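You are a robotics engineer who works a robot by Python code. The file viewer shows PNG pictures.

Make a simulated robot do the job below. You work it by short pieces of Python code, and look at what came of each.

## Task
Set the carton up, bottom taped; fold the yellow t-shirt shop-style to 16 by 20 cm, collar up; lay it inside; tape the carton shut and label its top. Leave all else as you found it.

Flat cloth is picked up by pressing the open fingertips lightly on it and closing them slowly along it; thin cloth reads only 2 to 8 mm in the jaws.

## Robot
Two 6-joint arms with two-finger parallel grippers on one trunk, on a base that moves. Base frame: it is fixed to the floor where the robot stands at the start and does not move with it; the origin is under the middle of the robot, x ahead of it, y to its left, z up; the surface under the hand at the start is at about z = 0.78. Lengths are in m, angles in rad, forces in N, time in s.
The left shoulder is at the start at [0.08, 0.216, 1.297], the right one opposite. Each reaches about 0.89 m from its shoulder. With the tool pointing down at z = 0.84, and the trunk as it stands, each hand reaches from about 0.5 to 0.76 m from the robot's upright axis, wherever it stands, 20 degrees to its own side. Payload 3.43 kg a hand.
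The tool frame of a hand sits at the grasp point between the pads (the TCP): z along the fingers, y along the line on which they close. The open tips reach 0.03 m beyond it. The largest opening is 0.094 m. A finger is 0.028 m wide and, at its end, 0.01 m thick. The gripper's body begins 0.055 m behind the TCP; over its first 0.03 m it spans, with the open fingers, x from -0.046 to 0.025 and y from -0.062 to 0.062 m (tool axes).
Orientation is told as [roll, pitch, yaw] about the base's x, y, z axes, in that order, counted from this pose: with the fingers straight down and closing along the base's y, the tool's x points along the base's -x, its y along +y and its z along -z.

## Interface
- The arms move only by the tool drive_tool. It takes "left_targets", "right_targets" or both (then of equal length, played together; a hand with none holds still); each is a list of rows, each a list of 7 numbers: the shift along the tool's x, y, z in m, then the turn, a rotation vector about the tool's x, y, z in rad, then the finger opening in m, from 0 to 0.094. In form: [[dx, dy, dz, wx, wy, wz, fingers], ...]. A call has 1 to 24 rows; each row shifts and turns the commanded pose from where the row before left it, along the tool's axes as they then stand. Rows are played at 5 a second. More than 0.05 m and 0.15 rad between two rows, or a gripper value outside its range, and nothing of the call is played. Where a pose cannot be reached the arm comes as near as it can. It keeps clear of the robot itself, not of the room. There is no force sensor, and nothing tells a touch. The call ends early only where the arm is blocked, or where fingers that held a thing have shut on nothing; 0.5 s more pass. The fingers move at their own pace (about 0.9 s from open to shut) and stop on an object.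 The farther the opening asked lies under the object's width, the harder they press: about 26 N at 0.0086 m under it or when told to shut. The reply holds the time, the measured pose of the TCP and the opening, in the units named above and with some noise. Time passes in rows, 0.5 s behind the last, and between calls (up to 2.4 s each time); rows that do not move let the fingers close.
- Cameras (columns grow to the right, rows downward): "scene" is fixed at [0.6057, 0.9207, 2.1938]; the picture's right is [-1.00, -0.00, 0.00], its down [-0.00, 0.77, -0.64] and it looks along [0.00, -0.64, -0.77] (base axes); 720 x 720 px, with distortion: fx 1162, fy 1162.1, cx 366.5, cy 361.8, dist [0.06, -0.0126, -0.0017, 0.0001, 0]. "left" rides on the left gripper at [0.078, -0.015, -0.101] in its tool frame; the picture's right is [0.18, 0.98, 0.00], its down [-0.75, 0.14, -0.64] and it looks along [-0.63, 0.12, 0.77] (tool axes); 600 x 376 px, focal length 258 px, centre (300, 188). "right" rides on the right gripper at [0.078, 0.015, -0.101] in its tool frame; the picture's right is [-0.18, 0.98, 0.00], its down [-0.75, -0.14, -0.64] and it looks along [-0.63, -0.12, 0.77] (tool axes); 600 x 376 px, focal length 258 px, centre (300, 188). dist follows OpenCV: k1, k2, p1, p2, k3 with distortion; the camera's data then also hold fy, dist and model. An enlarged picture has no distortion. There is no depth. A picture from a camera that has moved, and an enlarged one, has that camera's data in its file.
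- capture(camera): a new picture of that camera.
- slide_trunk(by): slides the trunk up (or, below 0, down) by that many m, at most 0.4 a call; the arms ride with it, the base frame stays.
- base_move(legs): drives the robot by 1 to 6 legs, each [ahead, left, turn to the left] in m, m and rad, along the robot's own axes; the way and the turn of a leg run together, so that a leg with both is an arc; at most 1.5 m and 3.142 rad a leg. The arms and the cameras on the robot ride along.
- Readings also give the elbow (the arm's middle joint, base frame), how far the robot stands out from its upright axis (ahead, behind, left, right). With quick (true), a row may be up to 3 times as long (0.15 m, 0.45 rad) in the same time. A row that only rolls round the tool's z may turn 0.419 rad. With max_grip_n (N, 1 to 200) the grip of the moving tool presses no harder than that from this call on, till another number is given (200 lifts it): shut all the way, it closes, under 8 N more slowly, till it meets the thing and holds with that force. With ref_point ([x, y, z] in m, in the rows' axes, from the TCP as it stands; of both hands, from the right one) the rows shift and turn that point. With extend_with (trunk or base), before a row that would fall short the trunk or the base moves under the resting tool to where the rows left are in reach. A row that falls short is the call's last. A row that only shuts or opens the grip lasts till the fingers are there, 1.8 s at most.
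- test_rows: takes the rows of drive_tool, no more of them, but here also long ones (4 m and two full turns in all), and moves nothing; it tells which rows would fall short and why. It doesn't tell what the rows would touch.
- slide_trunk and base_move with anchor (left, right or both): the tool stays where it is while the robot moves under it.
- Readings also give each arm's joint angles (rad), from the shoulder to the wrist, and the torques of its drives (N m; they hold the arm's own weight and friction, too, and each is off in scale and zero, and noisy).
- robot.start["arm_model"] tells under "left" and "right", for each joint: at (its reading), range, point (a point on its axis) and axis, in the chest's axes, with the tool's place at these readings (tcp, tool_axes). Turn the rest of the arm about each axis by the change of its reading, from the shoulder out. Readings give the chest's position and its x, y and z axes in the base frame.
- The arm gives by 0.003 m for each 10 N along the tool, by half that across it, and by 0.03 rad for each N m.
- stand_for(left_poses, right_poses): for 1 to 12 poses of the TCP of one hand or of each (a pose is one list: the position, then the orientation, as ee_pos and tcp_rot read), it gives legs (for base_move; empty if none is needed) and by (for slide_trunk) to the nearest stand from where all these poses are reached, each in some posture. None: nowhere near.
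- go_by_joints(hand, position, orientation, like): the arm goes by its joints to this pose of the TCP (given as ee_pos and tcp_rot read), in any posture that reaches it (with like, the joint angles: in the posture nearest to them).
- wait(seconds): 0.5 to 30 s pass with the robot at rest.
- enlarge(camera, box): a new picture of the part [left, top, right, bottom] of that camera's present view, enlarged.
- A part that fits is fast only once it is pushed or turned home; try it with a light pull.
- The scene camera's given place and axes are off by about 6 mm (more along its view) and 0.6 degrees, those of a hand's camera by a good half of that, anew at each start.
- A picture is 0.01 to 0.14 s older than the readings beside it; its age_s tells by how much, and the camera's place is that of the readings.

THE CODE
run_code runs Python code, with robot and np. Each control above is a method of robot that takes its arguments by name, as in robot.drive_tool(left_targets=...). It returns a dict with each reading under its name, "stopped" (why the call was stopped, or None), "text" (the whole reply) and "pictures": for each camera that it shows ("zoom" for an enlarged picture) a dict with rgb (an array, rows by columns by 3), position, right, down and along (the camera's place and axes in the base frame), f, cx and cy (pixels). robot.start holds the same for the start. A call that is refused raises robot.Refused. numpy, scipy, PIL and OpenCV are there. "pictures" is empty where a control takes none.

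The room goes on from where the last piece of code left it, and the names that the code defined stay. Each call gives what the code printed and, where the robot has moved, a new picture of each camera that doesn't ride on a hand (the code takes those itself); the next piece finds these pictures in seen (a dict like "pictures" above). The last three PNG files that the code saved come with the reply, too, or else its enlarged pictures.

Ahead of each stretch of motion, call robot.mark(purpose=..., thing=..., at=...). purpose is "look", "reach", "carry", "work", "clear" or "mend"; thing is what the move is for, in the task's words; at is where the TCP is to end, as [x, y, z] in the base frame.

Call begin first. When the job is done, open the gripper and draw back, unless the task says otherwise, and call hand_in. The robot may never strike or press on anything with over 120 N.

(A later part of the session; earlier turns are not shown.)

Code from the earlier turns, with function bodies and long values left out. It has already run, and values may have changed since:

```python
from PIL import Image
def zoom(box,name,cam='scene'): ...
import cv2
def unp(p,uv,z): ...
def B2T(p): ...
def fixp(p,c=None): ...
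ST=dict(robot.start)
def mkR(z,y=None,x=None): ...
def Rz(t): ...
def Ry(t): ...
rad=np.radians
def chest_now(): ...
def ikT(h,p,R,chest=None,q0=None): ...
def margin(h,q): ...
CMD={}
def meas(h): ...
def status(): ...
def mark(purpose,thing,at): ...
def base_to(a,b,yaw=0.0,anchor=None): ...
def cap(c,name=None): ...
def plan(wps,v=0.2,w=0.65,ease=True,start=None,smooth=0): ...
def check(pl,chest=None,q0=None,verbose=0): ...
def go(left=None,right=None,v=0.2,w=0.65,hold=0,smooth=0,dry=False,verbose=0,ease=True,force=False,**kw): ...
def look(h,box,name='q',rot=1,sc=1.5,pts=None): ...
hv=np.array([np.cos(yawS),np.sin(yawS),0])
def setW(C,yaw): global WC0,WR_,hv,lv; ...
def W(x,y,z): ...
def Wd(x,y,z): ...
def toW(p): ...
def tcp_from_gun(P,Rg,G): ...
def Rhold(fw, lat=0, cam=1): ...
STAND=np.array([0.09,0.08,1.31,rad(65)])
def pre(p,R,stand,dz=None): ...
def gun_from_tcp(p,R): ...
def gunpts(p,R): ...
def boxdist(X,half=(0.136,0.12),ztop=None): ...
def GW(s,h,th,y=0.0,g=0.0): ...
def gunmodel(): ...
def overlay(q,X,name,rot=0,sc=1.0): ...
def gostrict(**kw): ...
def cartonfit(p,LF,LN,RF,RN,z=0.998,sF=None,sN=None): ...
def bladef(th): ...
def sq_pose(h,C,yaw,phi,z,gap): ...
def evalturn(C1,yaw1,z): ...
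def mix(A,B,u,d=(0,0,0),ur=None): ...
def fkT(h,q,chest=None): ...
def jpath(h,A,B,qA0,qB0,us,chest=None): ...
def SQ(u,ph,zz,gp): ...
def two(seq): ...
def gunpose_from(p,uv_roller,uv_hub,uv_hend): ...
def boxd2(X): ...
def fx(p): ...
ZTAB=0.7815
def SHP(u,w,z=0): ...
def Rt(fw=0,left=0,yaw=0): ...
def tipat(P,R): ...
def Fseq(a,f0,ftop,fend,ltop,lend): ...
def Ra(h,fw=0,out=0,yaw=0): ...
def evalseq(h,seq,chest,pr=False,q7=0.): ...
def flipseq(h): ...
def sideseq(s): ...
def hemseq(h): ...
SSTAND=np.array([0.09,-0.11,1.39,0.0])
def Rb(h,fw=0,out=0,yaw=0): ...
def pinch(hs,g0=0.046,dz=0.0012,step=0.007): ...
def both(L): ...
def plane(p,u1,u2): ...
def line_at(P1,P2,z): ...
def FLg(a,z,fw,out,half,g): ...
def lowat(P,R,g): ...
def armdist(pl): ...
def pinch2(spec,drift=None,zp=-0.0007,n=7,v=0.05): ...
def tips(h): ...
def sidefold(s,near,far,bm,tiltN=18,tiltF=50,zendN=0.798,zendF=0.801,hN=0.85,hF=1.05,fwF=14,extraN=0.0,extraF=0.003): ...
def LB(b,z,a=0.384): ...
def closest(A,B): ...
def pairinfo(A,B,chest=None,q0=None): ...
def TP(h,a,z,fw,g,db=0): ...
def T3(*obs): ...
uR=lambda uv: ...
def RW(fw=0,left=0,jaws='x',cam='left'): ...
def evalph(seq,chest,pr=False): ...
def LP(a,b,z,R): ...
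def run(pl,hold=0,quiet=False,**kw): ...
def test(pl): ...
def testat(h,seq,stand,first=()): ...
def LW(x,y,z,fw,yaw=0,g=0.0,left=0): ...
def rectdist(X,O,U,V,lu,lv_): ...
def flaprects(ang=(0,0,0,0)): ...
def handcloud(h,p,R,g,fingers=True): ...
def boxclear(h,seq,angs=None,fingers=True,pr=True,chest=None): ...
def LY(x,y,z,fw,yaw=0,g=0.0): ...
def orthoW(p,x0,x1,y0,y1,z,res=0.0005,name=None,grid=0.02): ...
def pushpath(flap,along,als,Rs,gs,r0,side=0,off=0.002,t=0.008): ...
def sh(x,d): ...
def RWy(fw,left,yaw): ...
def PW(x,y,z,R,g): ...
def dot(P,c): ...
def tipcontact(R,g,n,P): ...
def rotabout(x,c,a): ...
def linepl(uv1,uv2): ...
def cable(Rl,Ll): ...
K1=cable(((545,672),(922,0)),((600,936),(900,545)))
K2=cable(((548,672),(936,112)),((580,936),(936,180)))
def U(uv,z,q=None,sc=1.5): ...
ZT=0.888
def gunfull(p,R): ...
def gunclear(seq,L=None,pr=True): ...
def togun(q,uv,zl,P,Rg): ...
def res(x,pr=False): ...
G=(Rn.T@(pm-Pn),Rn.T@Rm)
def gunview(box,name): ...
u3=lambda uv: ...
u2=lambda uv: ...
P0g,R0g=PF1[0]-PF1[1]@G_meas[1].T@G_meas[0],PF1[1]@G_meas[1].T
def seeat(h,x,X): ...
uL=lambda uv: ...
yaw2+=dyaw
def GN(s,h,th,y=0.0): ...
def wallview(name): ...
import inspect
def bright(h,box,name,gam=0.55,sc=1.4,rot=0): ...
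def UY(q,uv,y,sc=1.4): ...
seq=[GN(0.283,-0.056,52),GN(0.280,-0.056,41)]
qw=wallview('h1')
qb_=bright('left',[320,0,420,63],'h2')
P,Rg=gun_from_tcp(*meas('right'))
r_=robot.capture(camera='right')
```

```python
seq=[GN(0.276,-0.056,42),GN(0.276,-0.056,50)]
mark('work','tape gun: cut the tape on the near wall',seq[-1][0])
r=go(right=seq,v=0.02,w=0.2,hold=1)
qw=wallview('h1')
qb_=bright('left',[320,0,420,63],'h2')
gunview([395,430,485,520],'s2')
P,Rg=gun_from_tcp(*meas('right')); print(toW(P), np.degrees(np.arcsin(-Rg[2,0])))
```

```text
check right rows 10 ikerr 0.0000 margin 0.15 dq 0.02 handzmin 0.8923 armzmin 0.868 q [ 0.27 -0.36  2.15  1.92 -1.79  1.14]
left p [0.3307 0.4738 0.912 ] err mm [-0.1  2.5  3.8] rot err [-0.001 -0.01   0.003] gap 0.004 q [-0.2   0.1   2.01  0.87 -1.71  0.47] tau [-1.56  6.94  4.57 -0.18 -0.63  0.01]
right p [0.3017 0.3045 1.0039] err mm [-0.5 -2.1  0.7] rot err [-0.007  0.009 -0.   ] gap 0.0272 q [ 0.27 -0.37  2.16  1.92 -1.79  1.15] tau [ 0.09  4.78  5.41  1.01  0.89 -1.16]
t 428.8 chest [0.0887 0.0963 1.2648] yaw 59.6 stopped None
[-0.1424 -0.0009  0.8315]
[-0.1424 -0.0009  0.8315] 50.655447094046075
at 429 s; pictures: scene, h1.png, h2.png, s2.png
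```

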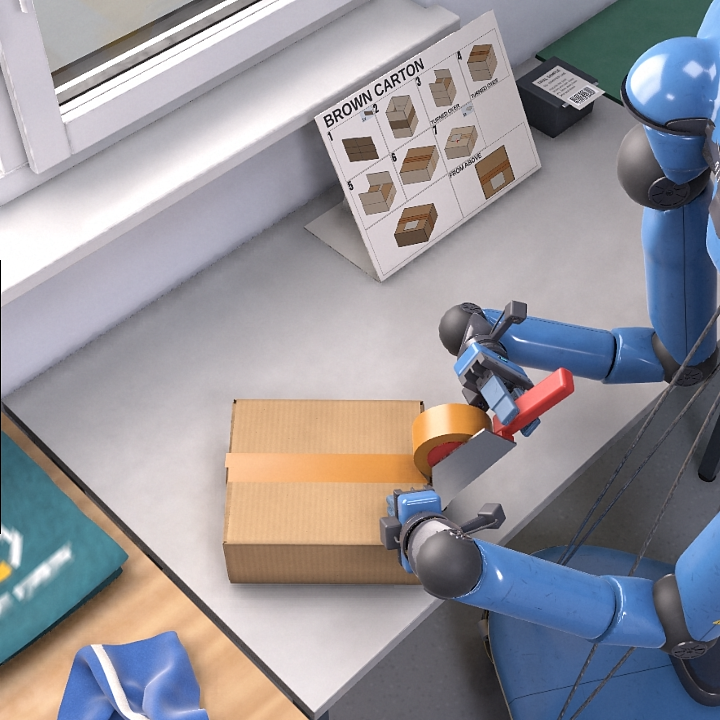

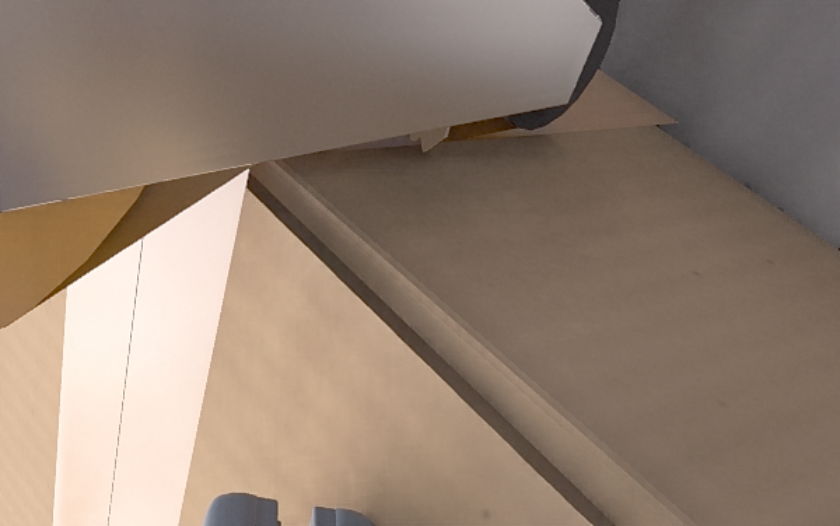

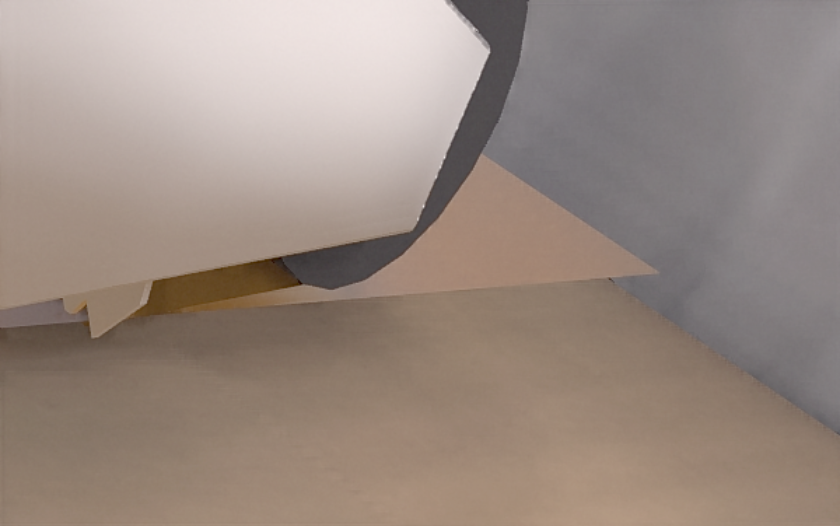

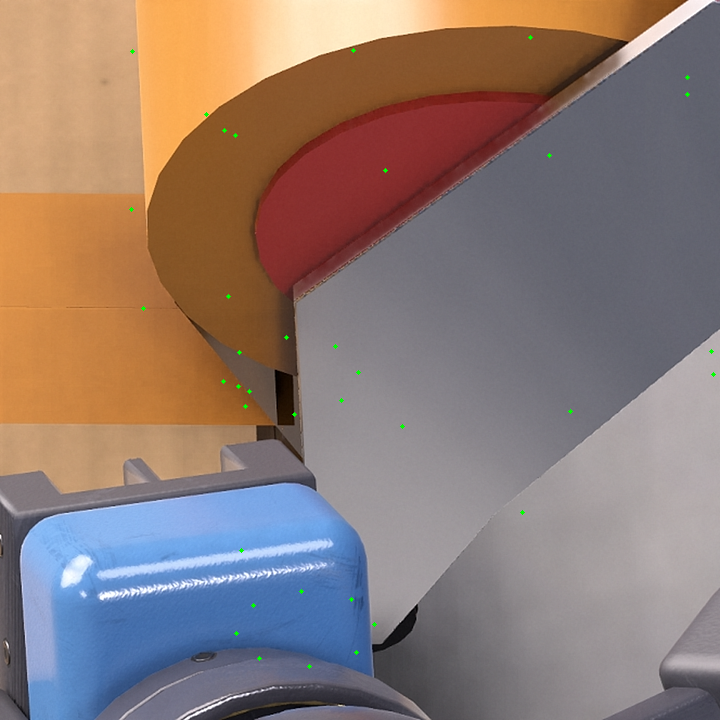

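```python
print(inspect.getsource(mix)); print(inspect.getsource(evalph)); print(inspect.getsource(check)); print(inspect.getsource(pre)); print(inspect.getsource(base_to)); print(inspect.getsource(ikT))
PBp=tcp_from_gun(P0g,R0g,G); PB=PBp+(0.0,); Bh=(PB[0]+[0,0,0.03],PB[1],0.0)
M2=GW(0.15,0.08,76,-0.03)
Rseq=[GN(0.296,-0.052,50),GW(0.316,0.012,57,-0.005),GW(0.27,0.075,62,-0.02),M2,mix(M2,Bh,0.5,(0,0,0.06),0.35),mix(M2,Bh,0.85,(0,0,0.05),0.7),Bh]
BL=PW(-0.165,0.14,0.95,Rhold(30,48),0.004)
Hl=CMD['left']+(0.004,)
Lseq=[Hl,mix(Hl,BL,0.45,(0,0,0.015)),BL,BL,BL,BL,BL]
gunclear(Rseq,Lseq)
pl=plan({'left':Lseq,'right':Rseq},v=[0.06,0.15,0.2,0.25,0.25,0.25,0.15],w=0.6,smooth=1); check(pl); test(pl)
print(PB[0],P0g)
zoom([310,5,550,285],'card')
```

```text
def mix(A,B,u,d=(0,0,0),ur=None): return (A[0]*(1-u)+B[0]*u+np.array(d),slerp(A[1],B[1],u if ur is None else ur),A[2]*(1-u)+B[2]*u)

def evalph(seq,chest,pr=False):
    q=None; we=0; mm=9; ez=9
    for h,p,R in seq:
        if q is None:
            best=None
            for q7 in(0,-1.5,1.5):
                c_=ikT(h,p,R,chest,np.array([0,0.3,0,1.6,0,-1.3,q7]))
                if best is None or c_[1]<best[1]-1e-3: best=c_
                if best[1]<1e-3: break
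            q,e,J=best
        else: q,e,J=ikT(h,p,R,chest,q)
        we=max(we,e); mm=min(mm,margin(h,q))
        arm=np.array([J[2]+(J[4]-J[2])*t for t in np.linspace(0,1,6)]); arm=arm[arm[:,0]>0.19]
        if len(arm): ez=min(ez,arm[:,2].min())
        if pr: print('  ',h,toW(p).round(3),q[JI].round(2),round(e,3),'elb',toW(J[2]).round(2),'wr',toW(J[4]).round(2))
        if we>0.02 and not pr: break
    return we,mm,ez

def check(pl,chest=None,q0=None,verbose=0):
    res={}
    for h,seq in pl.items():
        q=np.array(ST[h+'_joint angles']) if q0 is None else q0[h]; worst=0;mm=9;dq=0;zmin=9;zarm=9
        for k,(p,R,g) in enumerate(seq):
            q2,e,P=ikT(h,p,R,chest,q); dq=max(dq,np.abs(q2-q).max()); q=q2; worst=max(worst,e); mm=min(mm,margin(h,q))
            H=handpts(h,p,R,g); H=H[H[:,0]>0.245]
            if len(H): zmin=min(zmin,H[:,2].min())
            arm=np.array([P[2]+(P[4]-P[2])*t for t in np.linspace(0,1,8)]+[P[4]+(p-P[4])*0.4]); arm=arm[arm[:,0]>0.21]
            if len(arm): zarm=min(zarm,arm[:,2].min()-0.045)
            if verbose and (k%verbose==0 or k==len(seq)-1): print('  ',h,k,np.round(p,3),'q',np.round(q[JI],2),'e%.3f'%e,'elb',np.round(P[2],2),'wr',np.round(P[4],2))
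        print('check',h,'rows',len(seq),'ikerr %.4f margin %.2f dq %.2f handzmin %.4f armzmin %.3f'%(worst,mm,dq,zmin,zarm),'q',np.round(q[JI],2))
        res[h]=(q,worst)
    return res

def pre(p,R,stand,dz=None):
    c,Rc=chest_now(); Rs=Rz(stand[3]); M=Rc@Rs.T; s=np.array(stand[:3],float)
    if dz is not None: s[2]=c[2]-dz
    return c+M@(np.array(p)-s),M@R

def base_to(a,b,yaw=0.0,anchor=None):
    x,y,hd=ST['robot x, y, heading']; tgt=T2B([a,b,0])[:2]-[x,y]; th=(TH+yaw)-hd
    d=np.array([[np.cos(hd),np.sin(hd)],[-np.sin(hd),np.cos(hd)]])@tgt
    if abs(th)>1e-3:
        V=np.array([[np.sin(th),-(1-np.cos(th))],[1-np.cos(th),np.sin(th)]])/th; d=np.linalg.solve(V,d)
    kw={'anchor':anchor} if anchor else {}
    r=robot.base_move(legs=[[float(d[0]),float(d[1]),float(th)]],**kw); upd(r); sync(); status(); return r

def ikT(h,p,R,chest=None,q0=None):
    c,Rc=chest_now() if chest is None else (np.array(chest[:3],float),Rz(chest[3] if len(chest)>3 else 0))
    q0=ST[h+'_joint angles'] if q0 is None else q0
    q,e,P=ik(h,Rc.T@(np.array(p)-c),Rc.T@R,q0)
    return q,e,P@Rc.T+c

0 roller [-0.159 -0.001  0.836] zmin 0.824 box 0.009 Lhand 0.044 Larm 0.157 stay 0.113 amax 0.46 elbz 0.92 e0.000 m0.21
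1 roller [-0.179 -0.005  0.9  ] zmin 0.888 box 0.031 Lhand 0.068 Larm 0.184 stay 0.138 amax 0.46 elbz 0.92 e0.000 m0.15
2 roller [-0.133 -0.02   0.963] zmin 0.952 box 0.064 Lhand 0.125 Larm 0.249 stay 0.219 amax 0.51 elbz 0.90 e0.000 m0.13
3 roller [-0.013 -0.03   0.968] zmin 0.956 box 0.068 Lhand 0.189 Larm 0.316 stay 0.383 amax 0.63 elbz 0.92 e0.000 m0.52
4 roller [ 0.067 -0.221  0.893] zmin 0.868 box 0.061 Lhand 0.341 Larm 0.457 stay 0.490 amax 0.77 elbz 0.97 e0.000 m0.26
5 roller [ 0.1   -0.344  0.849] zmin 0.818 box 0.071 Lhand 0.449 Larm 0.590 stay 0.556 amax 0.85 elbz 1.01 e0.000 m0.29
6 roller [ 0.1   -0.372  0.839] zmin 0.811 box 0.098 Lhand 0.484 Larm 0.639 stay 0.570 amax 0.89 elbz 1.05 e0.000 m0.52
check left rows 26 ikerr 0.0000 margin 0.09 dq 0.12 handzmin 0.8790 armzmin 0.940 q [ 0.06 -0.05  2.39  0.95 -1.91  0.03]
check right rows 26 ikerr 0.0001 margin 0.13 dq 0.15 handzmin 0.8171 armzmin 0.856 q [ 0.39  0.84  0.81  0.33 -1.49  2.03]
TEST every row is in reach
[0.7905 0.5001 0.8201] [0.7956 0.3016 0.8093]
at 429 s; pictures: scene, card.png
```

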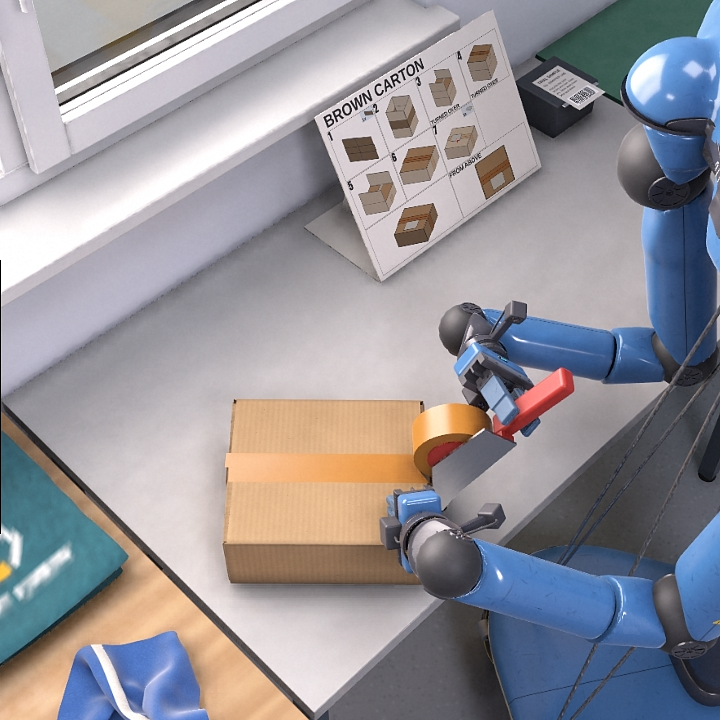

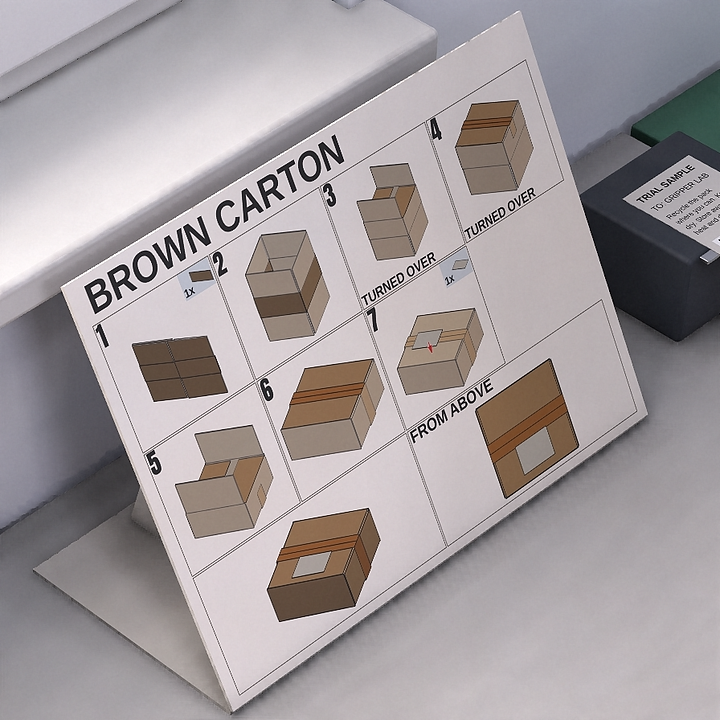

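```python
mark('carry','tape gun back to its place',PB[0])
r=run(pl)
qn=look('left',[170,0,400,150],'h1',rot=0,sc=1.4)
qg=fixp(zoom([125,255,315,445],'s2'))
gunview([125,255,315,445],'s3')
```

```text
left p [0.2196 0.4742 0.9687] err mm [-0.6  1.3 -0. ] rot err [-0.002 -0.003 -0.003] gap 0.0052 q [ 0.07 -0.05  2.39  0.96 -1.92  0.03] tau [-0.34  8.41  6.59  0.73  0.42  0.16]
right p [0.7903 0.4982 0.8488] err mm [-0.2 -1.9 -1.3] rot err [ 0.002  0.003 -0.003] gap 0.0263 q [ 0.39  0.83  0.84  0.33 -1.5   2.03] tau [-0.57 24.52  5.64 -0.05  0.03 -0.22]
t 436.6 chest [0.0899 0.0975 1.2648] yaw 59.6 stopped None
[ 0.0982 -0.373   0.8376]
at 437 s; pictures: scene, h1.png, s2.png, s3.png
```

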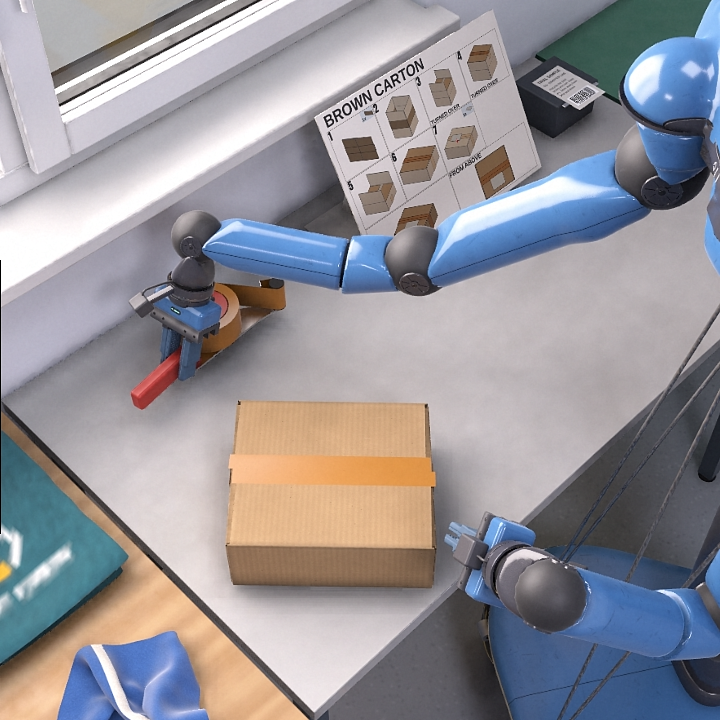

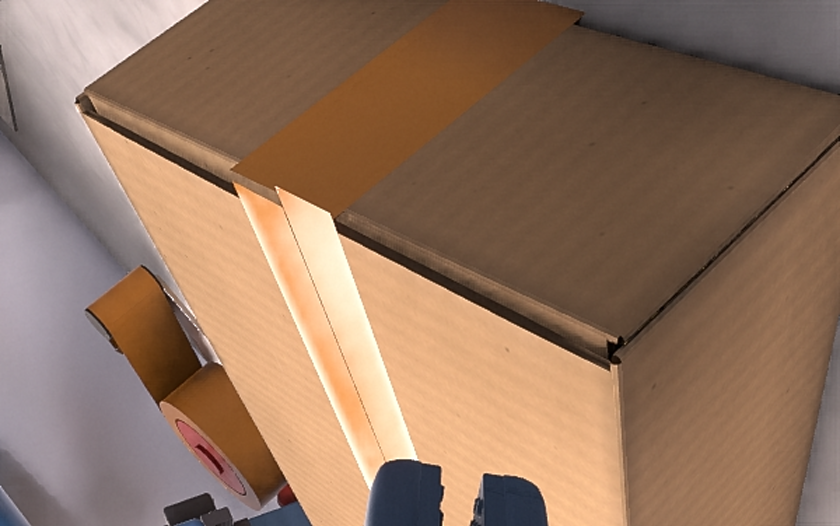

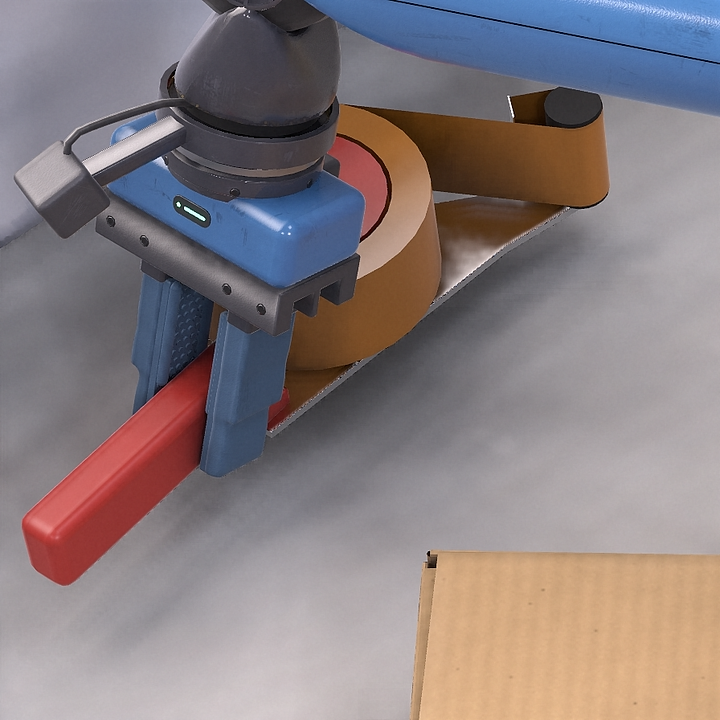

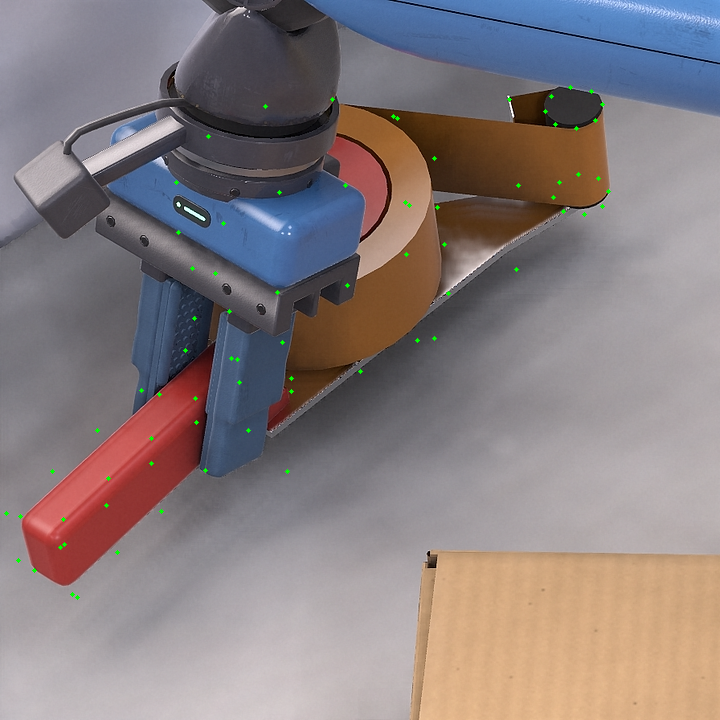

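```python
print('STAND',STAND,'SSTAND',SSTAND); print(K1.round(3)[[0,-1]],K2.round(3)[[0,-1]])
print({k:v for k,v in ST.items() if 'stand' in k or 'trunk' in k or 'robot' in k})
ql_=fixp(zoom([510,45,620,155],'lab'))
qc=fixp(zoom([210,370,450,610],'s2'))
```

```text
STAND [0.09   0.08   1.31   1.1345] SSTAND [ 0.09 -0.11  1.39  0.  ]
[[ 0.211 -0.099  0.3  ]
 [ 0.021 -0.114  1.2  ]] [[ 0.218 -0.101  0.3  ]
 [ 0.066 -0.012  1.2  ]]
{'trunk travel left (down, up)': [-0.596, 0.244], 'robot x, y, heading': [0.1322, 0.0016, 0.238], 'stands out': [0.76, 0.38, 0.35, 0.51]}
at 437 s; pictures: lab.png, s2.png
```

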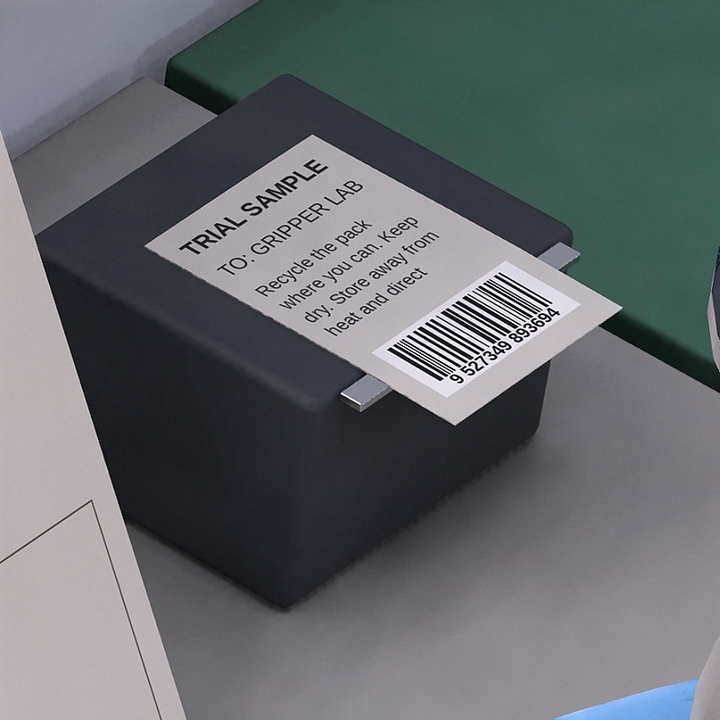

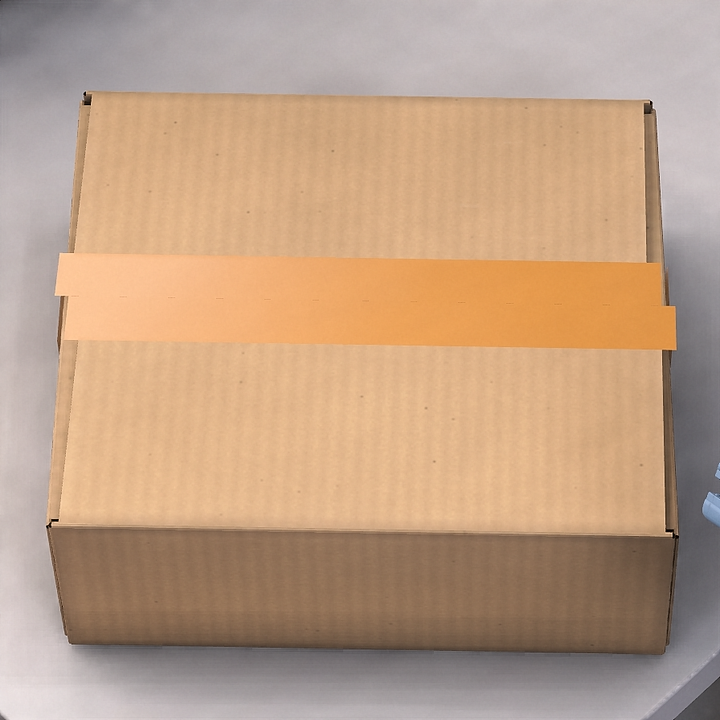

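```python
c_,dy_=cartonfit(qc,(47,524),(679,534),(83,94),(654,102),z=0.885)
print('tape',[U(u,0.888,qc,1).round(4) for u in((60,253),(64,339),(662,263),(676,350))])
Wprev=(WC0.copy(),yaw2)
Cn_=W(c_[0],c_[1],0); yaw3=np.arctan2(hv[1],hv[0])+dy_; setW(Cn_,yaw3); print(Cn_,np.degrees(yaw3))
for u in((145,245),(313,135),(622,308),(455,425)): print('label',B2T(unp(ql_,u,0.855))[0].round(4))
for u in((340,396),(358,407),(580,255)): print('bar',B2T(unp(ql_,u,0.854))[0].round(4))
def Rlab(head,down,cam):  # cam=+1: camera to the left
    return Rz(rad(head))@Ry(rad(down))@mkR([1,0,0],x=[0,cam,0])
LABE=np.array([0.758,-0.435,0.855])
def labseq(cam,side):
    Rp=Rlab(1.5,3,cam); pk=LABE+Rp[:,2]*(0.018-0.03)
    Rq=Rlab(np.degrees(yaw3),19,cam); far=W(0.057,side*0.066,ZT); pq=far-Rq[:,2]*(0.114-0.018+0.03)
    A=(pk,Rp,0); B=(pq,Rq,0)
    return [('right',pk-Rp[:,2]*0.09+[0,0,0.02],Rp),('right',pk,Rp),('right',pk-Rp[:,2]*0.1+[0,0,0.04],Rp)]+[('right',)+mix(A,B,u,(-0.05,0,0.06))[:2] for u in(0.3,0.6)]+[('right',pq+[0,0,0.03],Rq),('right',pq,Rq),('right',pq-Wd(0.04,0,0),Rq)]
res=[]
import itertools
for cam,side in itertools.product((1,-1),(-1,)):
    for b_,yw,cz in itertools.product((0.096,0.0,-0.11),(0,15,30),(1.2,1.265,1.33)):
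        e=evalph(labseq(cam,side),[0.089,b_,cz,rad(yw)])
        if e[0]<0.003: print(cam,side,b_,yw,cz,np.round(e,3))
```

```text
[0.1311 0.1213 0.885 ]
[-0.1429  0.1223  0.885 ]
[ 0.1359 -0.1162  0.885 ]
[-0.1368 -0.1153  0.885 ]
centre [-0.0032  0.0031  0.885 ] long dir -0.20 short dir 1.32
tape [array([ 0.138 , -0.0207,  0.888 ]), array([0.1319, 0.0268, 0.888 ]), array([-0.1384, -0.0191,  0.888 ]), array([-0.1437,  0.0287,  0.888 ])]
[0.4536 0.4878 0.    ] 45.85739403284858
label [ 0.8718 -0.3954  0.855 ]
label [ 0.8735 -0.4709  0.855 ]
label [ 0.7591 -0.4727  0.855 ]
label [ 0.7569 -0.3967  0.855 ]
bar [ 0.7884 -0.3842  0.854 ]
bar [ 0.7816 -0.3841  0.854 ]
bar [ 0.784  -0.4844  0.854 ]
1 -1 0.096 0 1.2 [0.    0.038 0.847]
1 -1 0.096 0 1.265 [0.    0.199 0.866]
1 -1 0.096 0 1.33 [0.    0.384 0.866]
1 -1 0.096 15 1.265 [0.    0.091 0.866]
1 -1 0.096 15 1.33 [0.    0.288 0.866]
1 -1 0.096 30 1.265 [0.    0.02  0.866]
1 -1 0.096 30 1.33 [0.    0.194 0.866]
1 -1 0.0 0 1.2 [0.    0.183 0.839]
1 -1 0.0 0 1.265 [0.    0.33  0.866]
1 -1 0.0 0 1.33 [0.    0.505 0.866]
1 -1 0.0 15 1.2 [0.    0.043 0.837]
1 -1 0.0 15 1.265 [0.    0.204 0.866]
1 -1 0.0 15 1.33 [0.    0.389 0.866]
1 -1 0.0 30 1.265 [0.    0.096 0.866]
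1 -1 0.0 30 1.33 [0.    0.292 0.866]
1 -1 -0.11 0 1.2 [0.    0.275 0.843]
1 -1 -0.11 0 1.265 [0.    0.346 0.866]
1 -1 -0.11 15 1.2 [0.    0.135 0.837]
1 -1 -0.11 15 1.265 [0.    0.311 0.866]
1 -1 -0.11 15 1.33 [0.    0.143 0.866]
1 -1 -0.11 30 1.2 [0.    0.034 0.836]
1 -1 -0.11 30 1.265 [0.    0.221 0.866]
1 -1 -0.11 30 1.33 [0.    0.286 0.866]
-1 -1 0.096 0 1.2 [0.    0.028 0.847]
-1 -1 0.0 0 1.2 [0.    0.183 0.839]
-1 -1 0.0 15 1.2 [0.    0.043 0.837]
-1 -1 -0.11 0 1.2 [0.    0.275 0.843]
-1 -1 -0.11 15 1.2 [0.    0.135 0.837]
-1 -1 -0.11 30 1.2 [0.    0.034 0.836]
at 437 s; pictures: none, as the robot has not moved
```

```python
LSTAND=[0.089,0.096,1.265,rad(3)]
print(PB[1].round(2))
Rp=Rlab(1.5,3,1); pk=LABE+Rp[:,2]*(0.018-0.03)
WAITL=(np.array([0.53,-0.31,0.95]),Rlab(-12,12,1),0.03)
pw=pre(WAITL[0],WAITL[1],LSTAND)+(0.03,)
PBo=(PB[0],PB[1],0.05)
upg=(PB[0]+[-0.005,-0.003,0.085],PB[1],0.05)
seq=[PBo,upg,mix(upg,pw,0.45,(0,0,0.05),0.35),pw]
st0={'right':(PB[0],PB[1])}
plr=plan({'right':[PB]+seq},v=[0.05,0.2,0.15,0.25,0.25],w=0.7,smooth=1); check({'right':plr['right']},verbose=4); test(plr)
Rq=Rlab(np.degrees(yaw3),19,1); far=W(0.057,-0.068,ZT); pq=far-Rq[:,2]*(0.114-0.018+0.03)
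carry_=[(pk-Rp[:,2]*0.07+[0,0,0.012],Rp),(pk,Rp),(np.array([0.66,-0.437,0.885]),Rlab(1.5,5,1)),(np.array([0.55,-0.34,0.95]),Rlab(5,8,1)),(np.array([0.49,0.0,0.985]),Rlab(22,14,1)),(np.array([0.44,0.30,0.975]),Rlab(42,19,1)),(pq+[0,0,0.025],Rq),(pq,Rq),(pq-Wd(0.04,0,-0.01),Rq),(pq-Wd(0.09,0.06,-0.05),Rlab(40,25,1))]
print(evalph([('right',)+WAITL[:2]]+[('right',)+x for x in carry_],LSTAND,True))
testat('right',[WAITL]+carry_,LSTAND,first=[upg,seq[2]])
```

```text
[[-0.18  0.98 -0.07]
 [ 0.92  0.19  0.35]
 [ 0.36  0.   -0.93]]
   right 0 [0.791 0.5   0.844] q [ 0.39  0.84  0.81  0.33 -1.48  2.03] e0.000 elb [0.55 0.23 1.05] wr [0.8  0.43 1.04]
   right 4 [0.79  0.5   0.823] q [ 0.39  0.84  0.73  0.33 -1.41  2.  ] e0.000 elb [0.55 0.24 1.05] wr [0.8  0.43 1.01]
   right 8 [0.776 0.476 0.915] q [ 0.4   0.72  1.24  0.31 -1.73  2.08] e0.000 elb [0.53 0.22 1.02] wr [0.78 0.4  1.11]
   right 12 [0.724 0.36  0.971] q [ 0.49  0.27  2.1   0.23 -1.68  1.8 ] e0.000 elb [0.43 0.13 0.92] wr [0.64 0.26 1.13]
   right 16 [0.686 0.274 0.955] q [ 0.69 -0.22  2.33  0.47 -1.01  1.24] e0.000 elb [0.28 0.04 0.9 ] wr [0.55 0.14 1.03]
   right 18 [0.671 0.242 0.949] q [ 0.83 -0.36  2.3   0.82 -0.81  0.79] e0.000 elb [0.23 0.04 0.91] wr [0.53 0.1  0.99]
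check right rows 19 ikerr 0.0001 margin 0.21 dq 0.28 handzmin 0.7884 armzmin 0.855 q [ 0.83 -0.36  2.3   0.82 -0.81  0.79]
TEST right hand would fall short: row 18, 19 (row 18: the arm would meet the robot's body; short by 0.015 m and 0.105 rad; the last pose is in reach with the trunk moved by -0.1 m; with extend_with the robot looks for a place from which the rows are in reach)
   right [-0.519 -0.61   0.95 ] [ 0.83 -0.36  2.3   0.82 -0.81  0.79] 0.0 elb [-0.62 -0.13  0.91] wr [-0.63 -0.44  0.99]
   right [-0.509 -0.804  0.871] [ 0.9   0.24  1.33  1.51 -0.87  0.03] 0.0 elb [-0.63 -0.34  0.92] wr [-0.66 -0.66  0.88]
   right [-0.459 -0.853  0.856] [ 0.79  0.41  1.03  1.64 -0.76 -0.15] 0.0 elb [-0.62 -0.4   0.95] wr [-0.61 -0.71  0.87]
   right [-0.52  -0.792  0.885] [ 0.92  0.2   1.44  1.4  -0.91  0.16] 0.0 elb [-0.63 -0.33  0.92] wr [-0.67 -0.65  0.9 ]
   right [-0.527 -0.646  0.95 ] [ 1.02 -0.14  2.07  1.23 -1.15  0.47] 0.0 elb [-0.62 -0.21  0.9 ] wr [-0.68 -0.51  0.98]
   right [-0.325 -0.366  0.985] [-0.26 -0.6   2.57  0.11 -0.65  1.46] 0.003 elb [-0.78 -0.14  0.95] wr [-0.51 -0.29  1.03]
   right [-0.144 -0.121  0.975] [-1.13 -0.04  2.19 -0.51 -1.    2.02] 0.0 elb [-0.6  -0.22  0.9 ] wr [-0.34 -0.11  1.04]
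   right [-0.062 -0.068  0.954] [-1.15  0.17  1.86 -0.5  -0.88  2.04] 0.0 elb [-0.53 -0.19  0.91] wr [-0.26 -0.07  1.02]
   right [-0.062 -0.068  0.929] [-1.15  0.15  1.8  -0.53 -0.81  2.09] 0.0 elb [-0.54 -0.19  0.91] wr [-0.26 -0.07  1.  ]
   right [-0.102 -0.068  0.939] [-1.19  0.06  1.95 -0.55 -0.88  2.1 ] 0.0 elb [-0.57 -0.2   0.91] wr [-0.3  -0.07  1.01]
   right [-0.152 -0.128  0.979] [-1.13 -0.01  2.23 -0.47 -1.18  1.98] 0.0 elb [-0.59 -0.21  0.9 ] wr [-0.34 -0.11  1.07]
(np.float64(0.0034586644625274436), np.float64(0.0), np.float64(0.8663370917295348))
TEST right hand would fall short: row 3, 4, 8, 9, 10, 11, 12, 13 (row 3: the arm would meet the robot's body; short by 0.029 m and 0.157 rad; no clear posture reaches the last pose from here; it does with the base 0.0 m ahead and 0.1 to the left; it does with the tool turned by [0.07, 0.087, 0.244] rad about the base axes; with extend_with the robot looks for a place from which the rows are in reach)
at 437 s; pictures: scene
```

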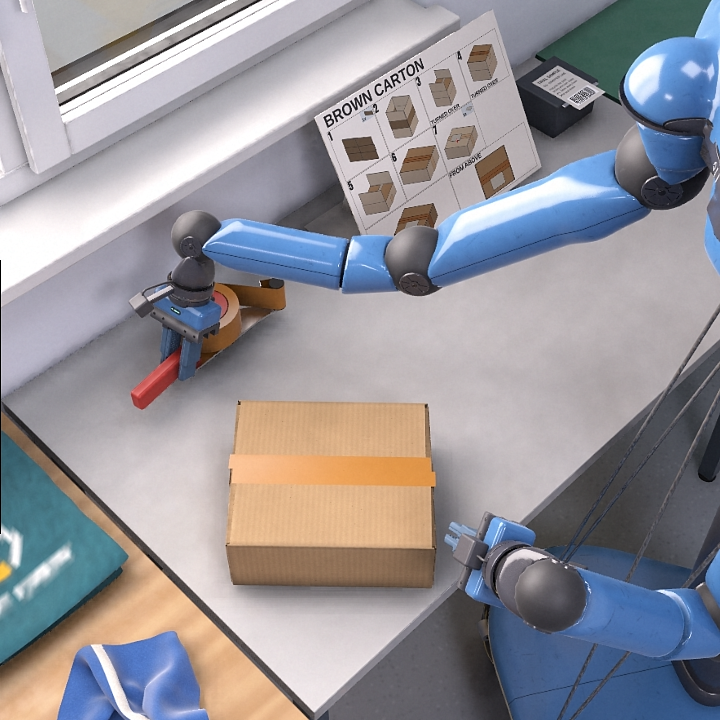

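```python
def evalel(h,seq,chest,q=None):
    we=0;mm=9;er=9;ez=9
    for x in seq:
        if q is None: q=np.array([0.5,0.3,0,1.6,1.0,-1.0,0.5])
        q,e,J=ikT(h,x[0],x[1],chest,q); we=max(we,e); mm=min(mm,margin(h,q)); er=min(er,np.linalg.norm(J[2][:2]-np.array(chest[:2]))); ez=min(ez,J[2][2])
        if we>0.01: break
    return we,mm,er,ez
carry_=[(pk-Rp[:,2]*0.07+[0,0,0.012],Rp),(pk,Rp),(np.array([0.70,-0.436,0.89]),Rlab(1.5,5,1)),(np.array([0.65,-0.32,0.99]),Rlab(3,8,1)),(np.array([0.61,0.0,1.02]),Rlab(20,14,1)),(np.array([0.50,0.28,0.99]),Rlab(40,19,1)),(pq+[0,0,0.025],Rq),(pq,Rq),(pq-Wd(0.04,0,-0.01),Rq)]
res=[]
for a_,b_,yw,cz in itertools.product((0.089,0.04,-0.01),(0.096,0.0,-0.08,-0.16),(10,20,30,40),(1.265,1.33)):
    e=evalel('right',carry_,[a_,b_,cz,rad(yw)])
    if e[0]<0.002 and e[1]>0.1 and e[2]>0.205: res.append((a_,b_,yw,cz)+tuple(np.round(e[1:],3)))
for x in res: print(*x)
```

```text
0.04 0.096 20 1.265 0.124 0.208 0.901
0.04 -0.16 20 1.265 0.287 0.207 0.901
-0.01 0.096 20 1.265 0.258 0.215 0.901
-0.01 0.096 30 1.265 0.181 0.218 0.901
-0.01 0.0 30 1.265 0.212 0.215 0.901
-0.01 0.0 30 1.33 0.356 0.213 0.966
-0.01 -0.08 20 1.265 0.424 0.209 0.901
-0.01 -0.08 20 1.33 0.416 0.207 0.966
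-0.01 -0.08 30 1.265 0.306 0.221 0.901
-0.01 -0.08 30 1.33 0.444 0.214 0.966
-0.01 -0.08 40 1.265 0.204 0.224 0.901
-0.01 -0.08 40 1.33 0.349 0.206 0.967
-0.01 -0.16 20 1.265 0.207 0.234 0.901
-0.01 -0.16 30 1.265 0.358 0.217 0.901
at 437 s; pictures: none, as the robot has not moved
```

```python
for LSTAND in ([-0.01,0.096,1.265,rad(22)],[-0.01,0.0,1.265,rad(25)],[-0.01,-0.08,1.265,rad(28)]):
    rel=rad(-42); WAITL=(np.array([LSTAND[0]+0.69*np.cos(LSTAND[3]+rel),LSTAND[1]+0.69*np.sin(LSTAND[3]+rel),0.99]),Rlab(0,20,1),0.03)
    pw=pre(WAITL[0],WAITL[1],LSTAND)+(0.03,)
    seq=[PBo,upg,mix(upg,pw,0.45,(0,0,0.03),0.35),pw]
    print(LSTAND,WAITL[0].round(3),pw[0].round(3),np.round(evalel('right',[WAITL]+carry_,LSTAND),3))
    testat('right',[WAITL]+carry_,LSTAND,first=[upg,seq[2]])
```

```text
[-0.01, 0.096, 1.265, np.float64(0.3839724354387525)] [ 0.638 -0.14   0.99 ] [0.748 0.306 0.989] [0.    0.24  0.217 0.901]
TEST right hand would fall short: row 10, 11, 12 (row 10: the arm would meet the other arm; short by 0.012 m and 0.017 rad; another posture of the arm reaches the last pose; with extend_with the robot looks for a place from which the rows are in reach)
[-0.01, 0.0, 1.265, np.float64(0.4363323129985824)] [ 0.65  -0.202  0.99 ] [0.748 0.306 0.989] [0.    0.26  0.209 0.901]
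TEST right hand would fall short: row 10, 11, 12 (row 10: the arm would meet the other arm; short by 0.043 m and 0.035 rad; the last pose is in reach with the trunk moved by -0.1 m; with extend_with the robot looks for a place from which the rows are in reach)
[-0.01, -0.08, 1.265, np.float64(0.4886921905584123)] [ 0.66  -0.247  0.99 ] [0.748 0.306 0.989] [0.    0.328 0.219 0.901]
TEST right hand would fall short: row 10, 11, 12 (row 10: the arm would meet the other arm; short by 0.085 m and 0.07 rad; the last pose is in reach with the trunk moved by -0.15 m; with extend_with the robot looks for a place from which the rows are in reach)
at 437 s; pictures: scene
```

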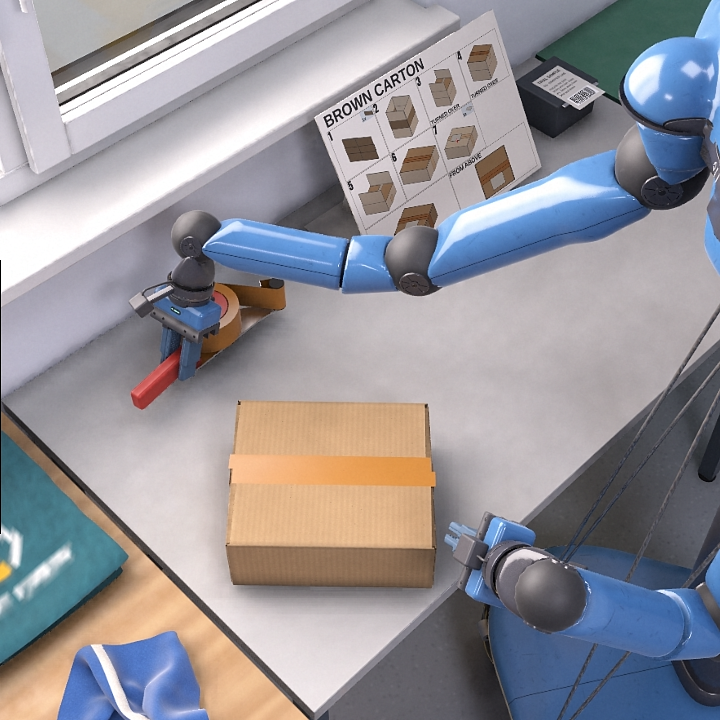

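```python
LSTAND=[-0.01,0.096,1.265,rad(22)]
rel=rad(-42); WAITL=(np.array([LSTAND[0]+0.68*np.cos(LSTAND[3]+rel),LSTAND[1]+0.68*np.sin(LSTAND[3]+rel),1.0]),Rlab(0,22,1),0.03)
pw=pre(WAITL[0],WAITL[1],LSTAND)+(0.03,)
PB1=(PB[0]+[0,0,0.0008],PB[1],0.0); PBo=(PB1[0],PB[1],0.055); upg=(PB[0]+[-0.003,-0.002,0.08],PB[1],0.055)
mark('carry','tape gun back to its place',PB1[0])
r=go(right=[PB1],v=0.05)
if not r['stopped']:
    mark('clear','tape gun',pw[0])
    r=run({'right':[PBo]*2},quiet=True)
    print(ST['right_gripper'] if 'right_gripper' in ST else [k for k in ST if k.startswith('right')])
    status()
    gunview([125,255,315,445],'s3')
```

```text
check right rows 4 ikerr 0.0001 margin 0.52 dq 0.04 handzmin 0.7879 armzmin 0.891 q [ 0.39  0.85  0.72  0.33 -1.4   2.  ]
left p [0.2192 0.474  0.969 ] err mm [-1.   1.   0.3] rot err [-0.003 -0.003 -0.004] gap 0.0052 q [ 0.07 -0.05  2.39  0.96 -1.92  0.03] tau [-1.    8.34  5.58  0.72  0.54 -0.01]
right p [0.7907 0.4986 0.8214] err mm [ 0.2 -1.5  0.5] rot err [ 0.003 -0.001 -0.003] gap 0.0263 q [ 0.39  0.84  0.73  0.34 -1.41  2.  ] tau [-1.1  21.81  5.76 -0.06 -0.3  -0.18]
t 437.7 chest [0.0894 0.0971 1.2649] yaw 59.6 stopped None
['right_ee_pos', 'right_tcp_rot', 'right_finger_gap', 'right_joint angles', 'right_joint torques', 'right_elbow', "right joints allow a turn about the tool's z of", 'right hand out of reach, approached as far as the arm can']
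left p [0.2191 0.4741 0.9689] err mm [-1.2  1.1  0.2] rot err [-0.003 -0.003 -0.004] gap 0.0052 q [ 0.07 -0.05  2.39  0.96 -1.92  0.03] tau [-0.64  8.48  5.6   0.74  0.51  0.06]
right p [0.7903 0.498  0.8202] err mm [-0.3 -2.1 -0.7] rot err [-0.     0.004 -0.003] gap 0.0553 q [ 0.39  0.84  0.72  0.34 -1.4   2.  ] tau [-0.84 21.73  4.78  0.06 -0.07 -0.14]
t 438.9 chest [0.0892 0.0972 1.2648] yaw 59.6 stopped None
[ 0.1024 -0.3759  0.8094]
at 439 s; pictures: scene, s3.png
```

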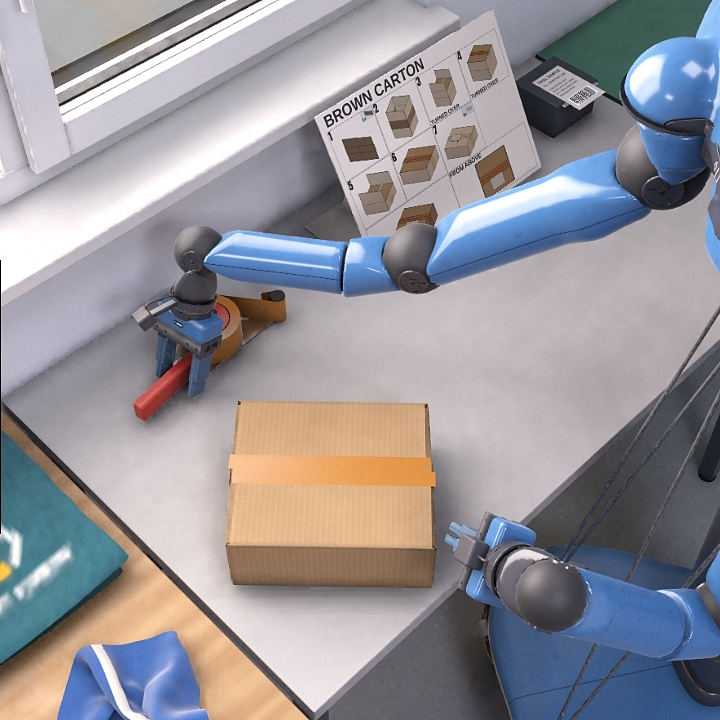

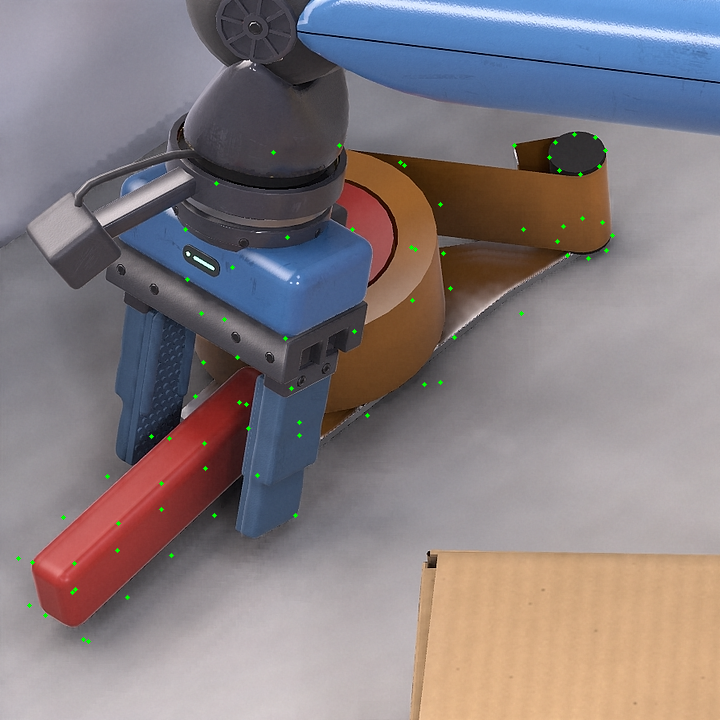

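```python
seq=[upg,mix(upg,pw,0.5,(0,0,0.02),0.4),pw]
plr=plan({'right':seq},v=[0.15,0.25,0.25],w=0.7,smooth=1); check(plr); t_=test(plr)
assert 'every row' in t_['text']
# sweep of the hand past the card during the base move
def carddist(X):
    X=X[(X[:,1]<0.16)&(X[:,1]>-0.34)]
    return 9 if len(X)==0 else ((0.74+(X[:,2]-ZTAB)*np.tan(rad(30))-X[:,0])*np.cos(rad(30))).min()
c0,Rc0=chest_now(); H=(handcloud('right',*pw)-c0)@Rc0
for u in np.linspace(0,1,6):
    cc=np.array([0.089+(LSTAND[0]-0.089)*u,0.096,c0[2]]); X=H@Rz(rad(59.6)*(1-u)+LSTAND[3]*u).T+cc; print(round(u,1),'card %.3f amax %.3f zmin %.3f'%(carddist(X),X[:,0].max(),X[:,2].min()))
mark('clear','tape gun',pw[0])
r=run(plr)
```

```text
check right rows 13 ikerr 0.0001 margin 0.26 dq 0.24 handzmin 0.8057 armzmin 0.857 q [ 0.59 -0.01  2.27  0.22 -1.09  1.39]
TEST every row is in reach
0.0 card 9.000 amax 0.775 zmin 0.967
0.2 card 0.128 amax 0.778 zmin 0.967
0.4 card 0.082 amax 0.768 zmin 0.967
0.6 card 0.101 amax 0.746 zmin 0.967
0.8 card 0.131 amax 0.712 zmin 0.967
1.0 card 0.172 amax 0.666 zmin 0.967
left p [0.2191 0.4741 0.9689] err mm [-1.2  1.1  0.2] rot err [-0.003 -0.003 -0.004] gap 0.0052 q [ 0.07 -0.05  2.39  0.96 -1.92  0.03] tau [-0.51  8.25  6.36  0.71  0.53  0.08]
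right p [0.7381 0.3006 0.9984] err mm [ 0.1 -2.  -0.8] rot err [-0.001  0.004 -0.006] gap 0.0313 q [ 0.6  -0.01  2.28  0.21 -1.1   1.4 ] tau [-1.01  9.39  4.77 -0.2   0.66 -0.02]
t 442.1 chest [0.0893 0.0973 1.2648] yaw 59.6 stopped None
at 442 s; pictures: scene
```

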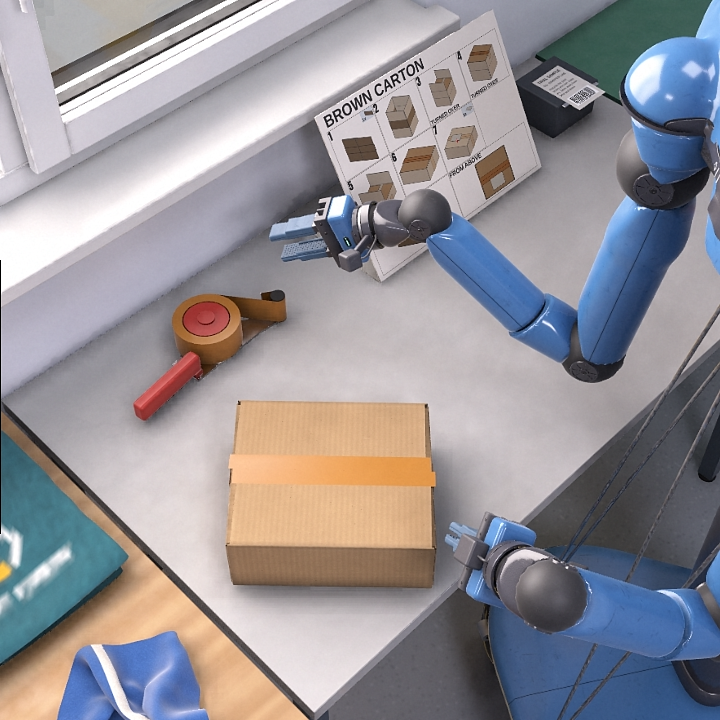

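```python
qg=fixp(zoom([125,275,295,445],'s2'))
mark('reach','label',WAITL[0])
r=base_to(LSTAND[0],LSTAND[1],LSTAND[3])
print(r['text'][:300])
im=qg['rgb'].copy()
for u in ((631,84),(330,179),(49,557)): cv2.circle(im,u,4,(0,255,0),-1)
Image.fromarray(im).save('s2.png')
```

```text
left p [0.3235 0.3134 0.9691] err mm [0. 0. 0.] rot err [0. 0. 0.] gap 0.0052 q [ 0.07 -0.05  2.39  0.96 -1.92  0.03] tau [-0.45  8.12  6.73  0.68  0.55  0.05]
right p [ 0.6249 -0.1428  0.9989] err mm [0. 0. 0.] rot err [0. 0. 0.] gap 0.0313 q [ 0.59 -0.01  2.28  0.21 -1.1   1.4 ] tau [-0.83  9.42  5.1  -0.18  0.65 -0.14]
t 444.6 chest [-0.0113  0.0968  1.2648] yaw 21.5 stopped None
t: 444.6
left_ee_pos: [0.4501, -0.0158, 0.9691]
left_tcp_rot: [-0.771, -0.525, -0.667]
left_finger_gap: 0.0052
left_joint angles: [0.072, -0.047, 0.0, 2.391, 0.963, -1.916, 0.03]
left_joint torques: [-0.45, 8.12, -1.01, 6.73, 0.68, 0.55, 0.05]
left_elbow: [0.243, 0.231, 0.901]
right_ee_pos: [0.3304,
at 445 s; pictures: scene, s2.png
```

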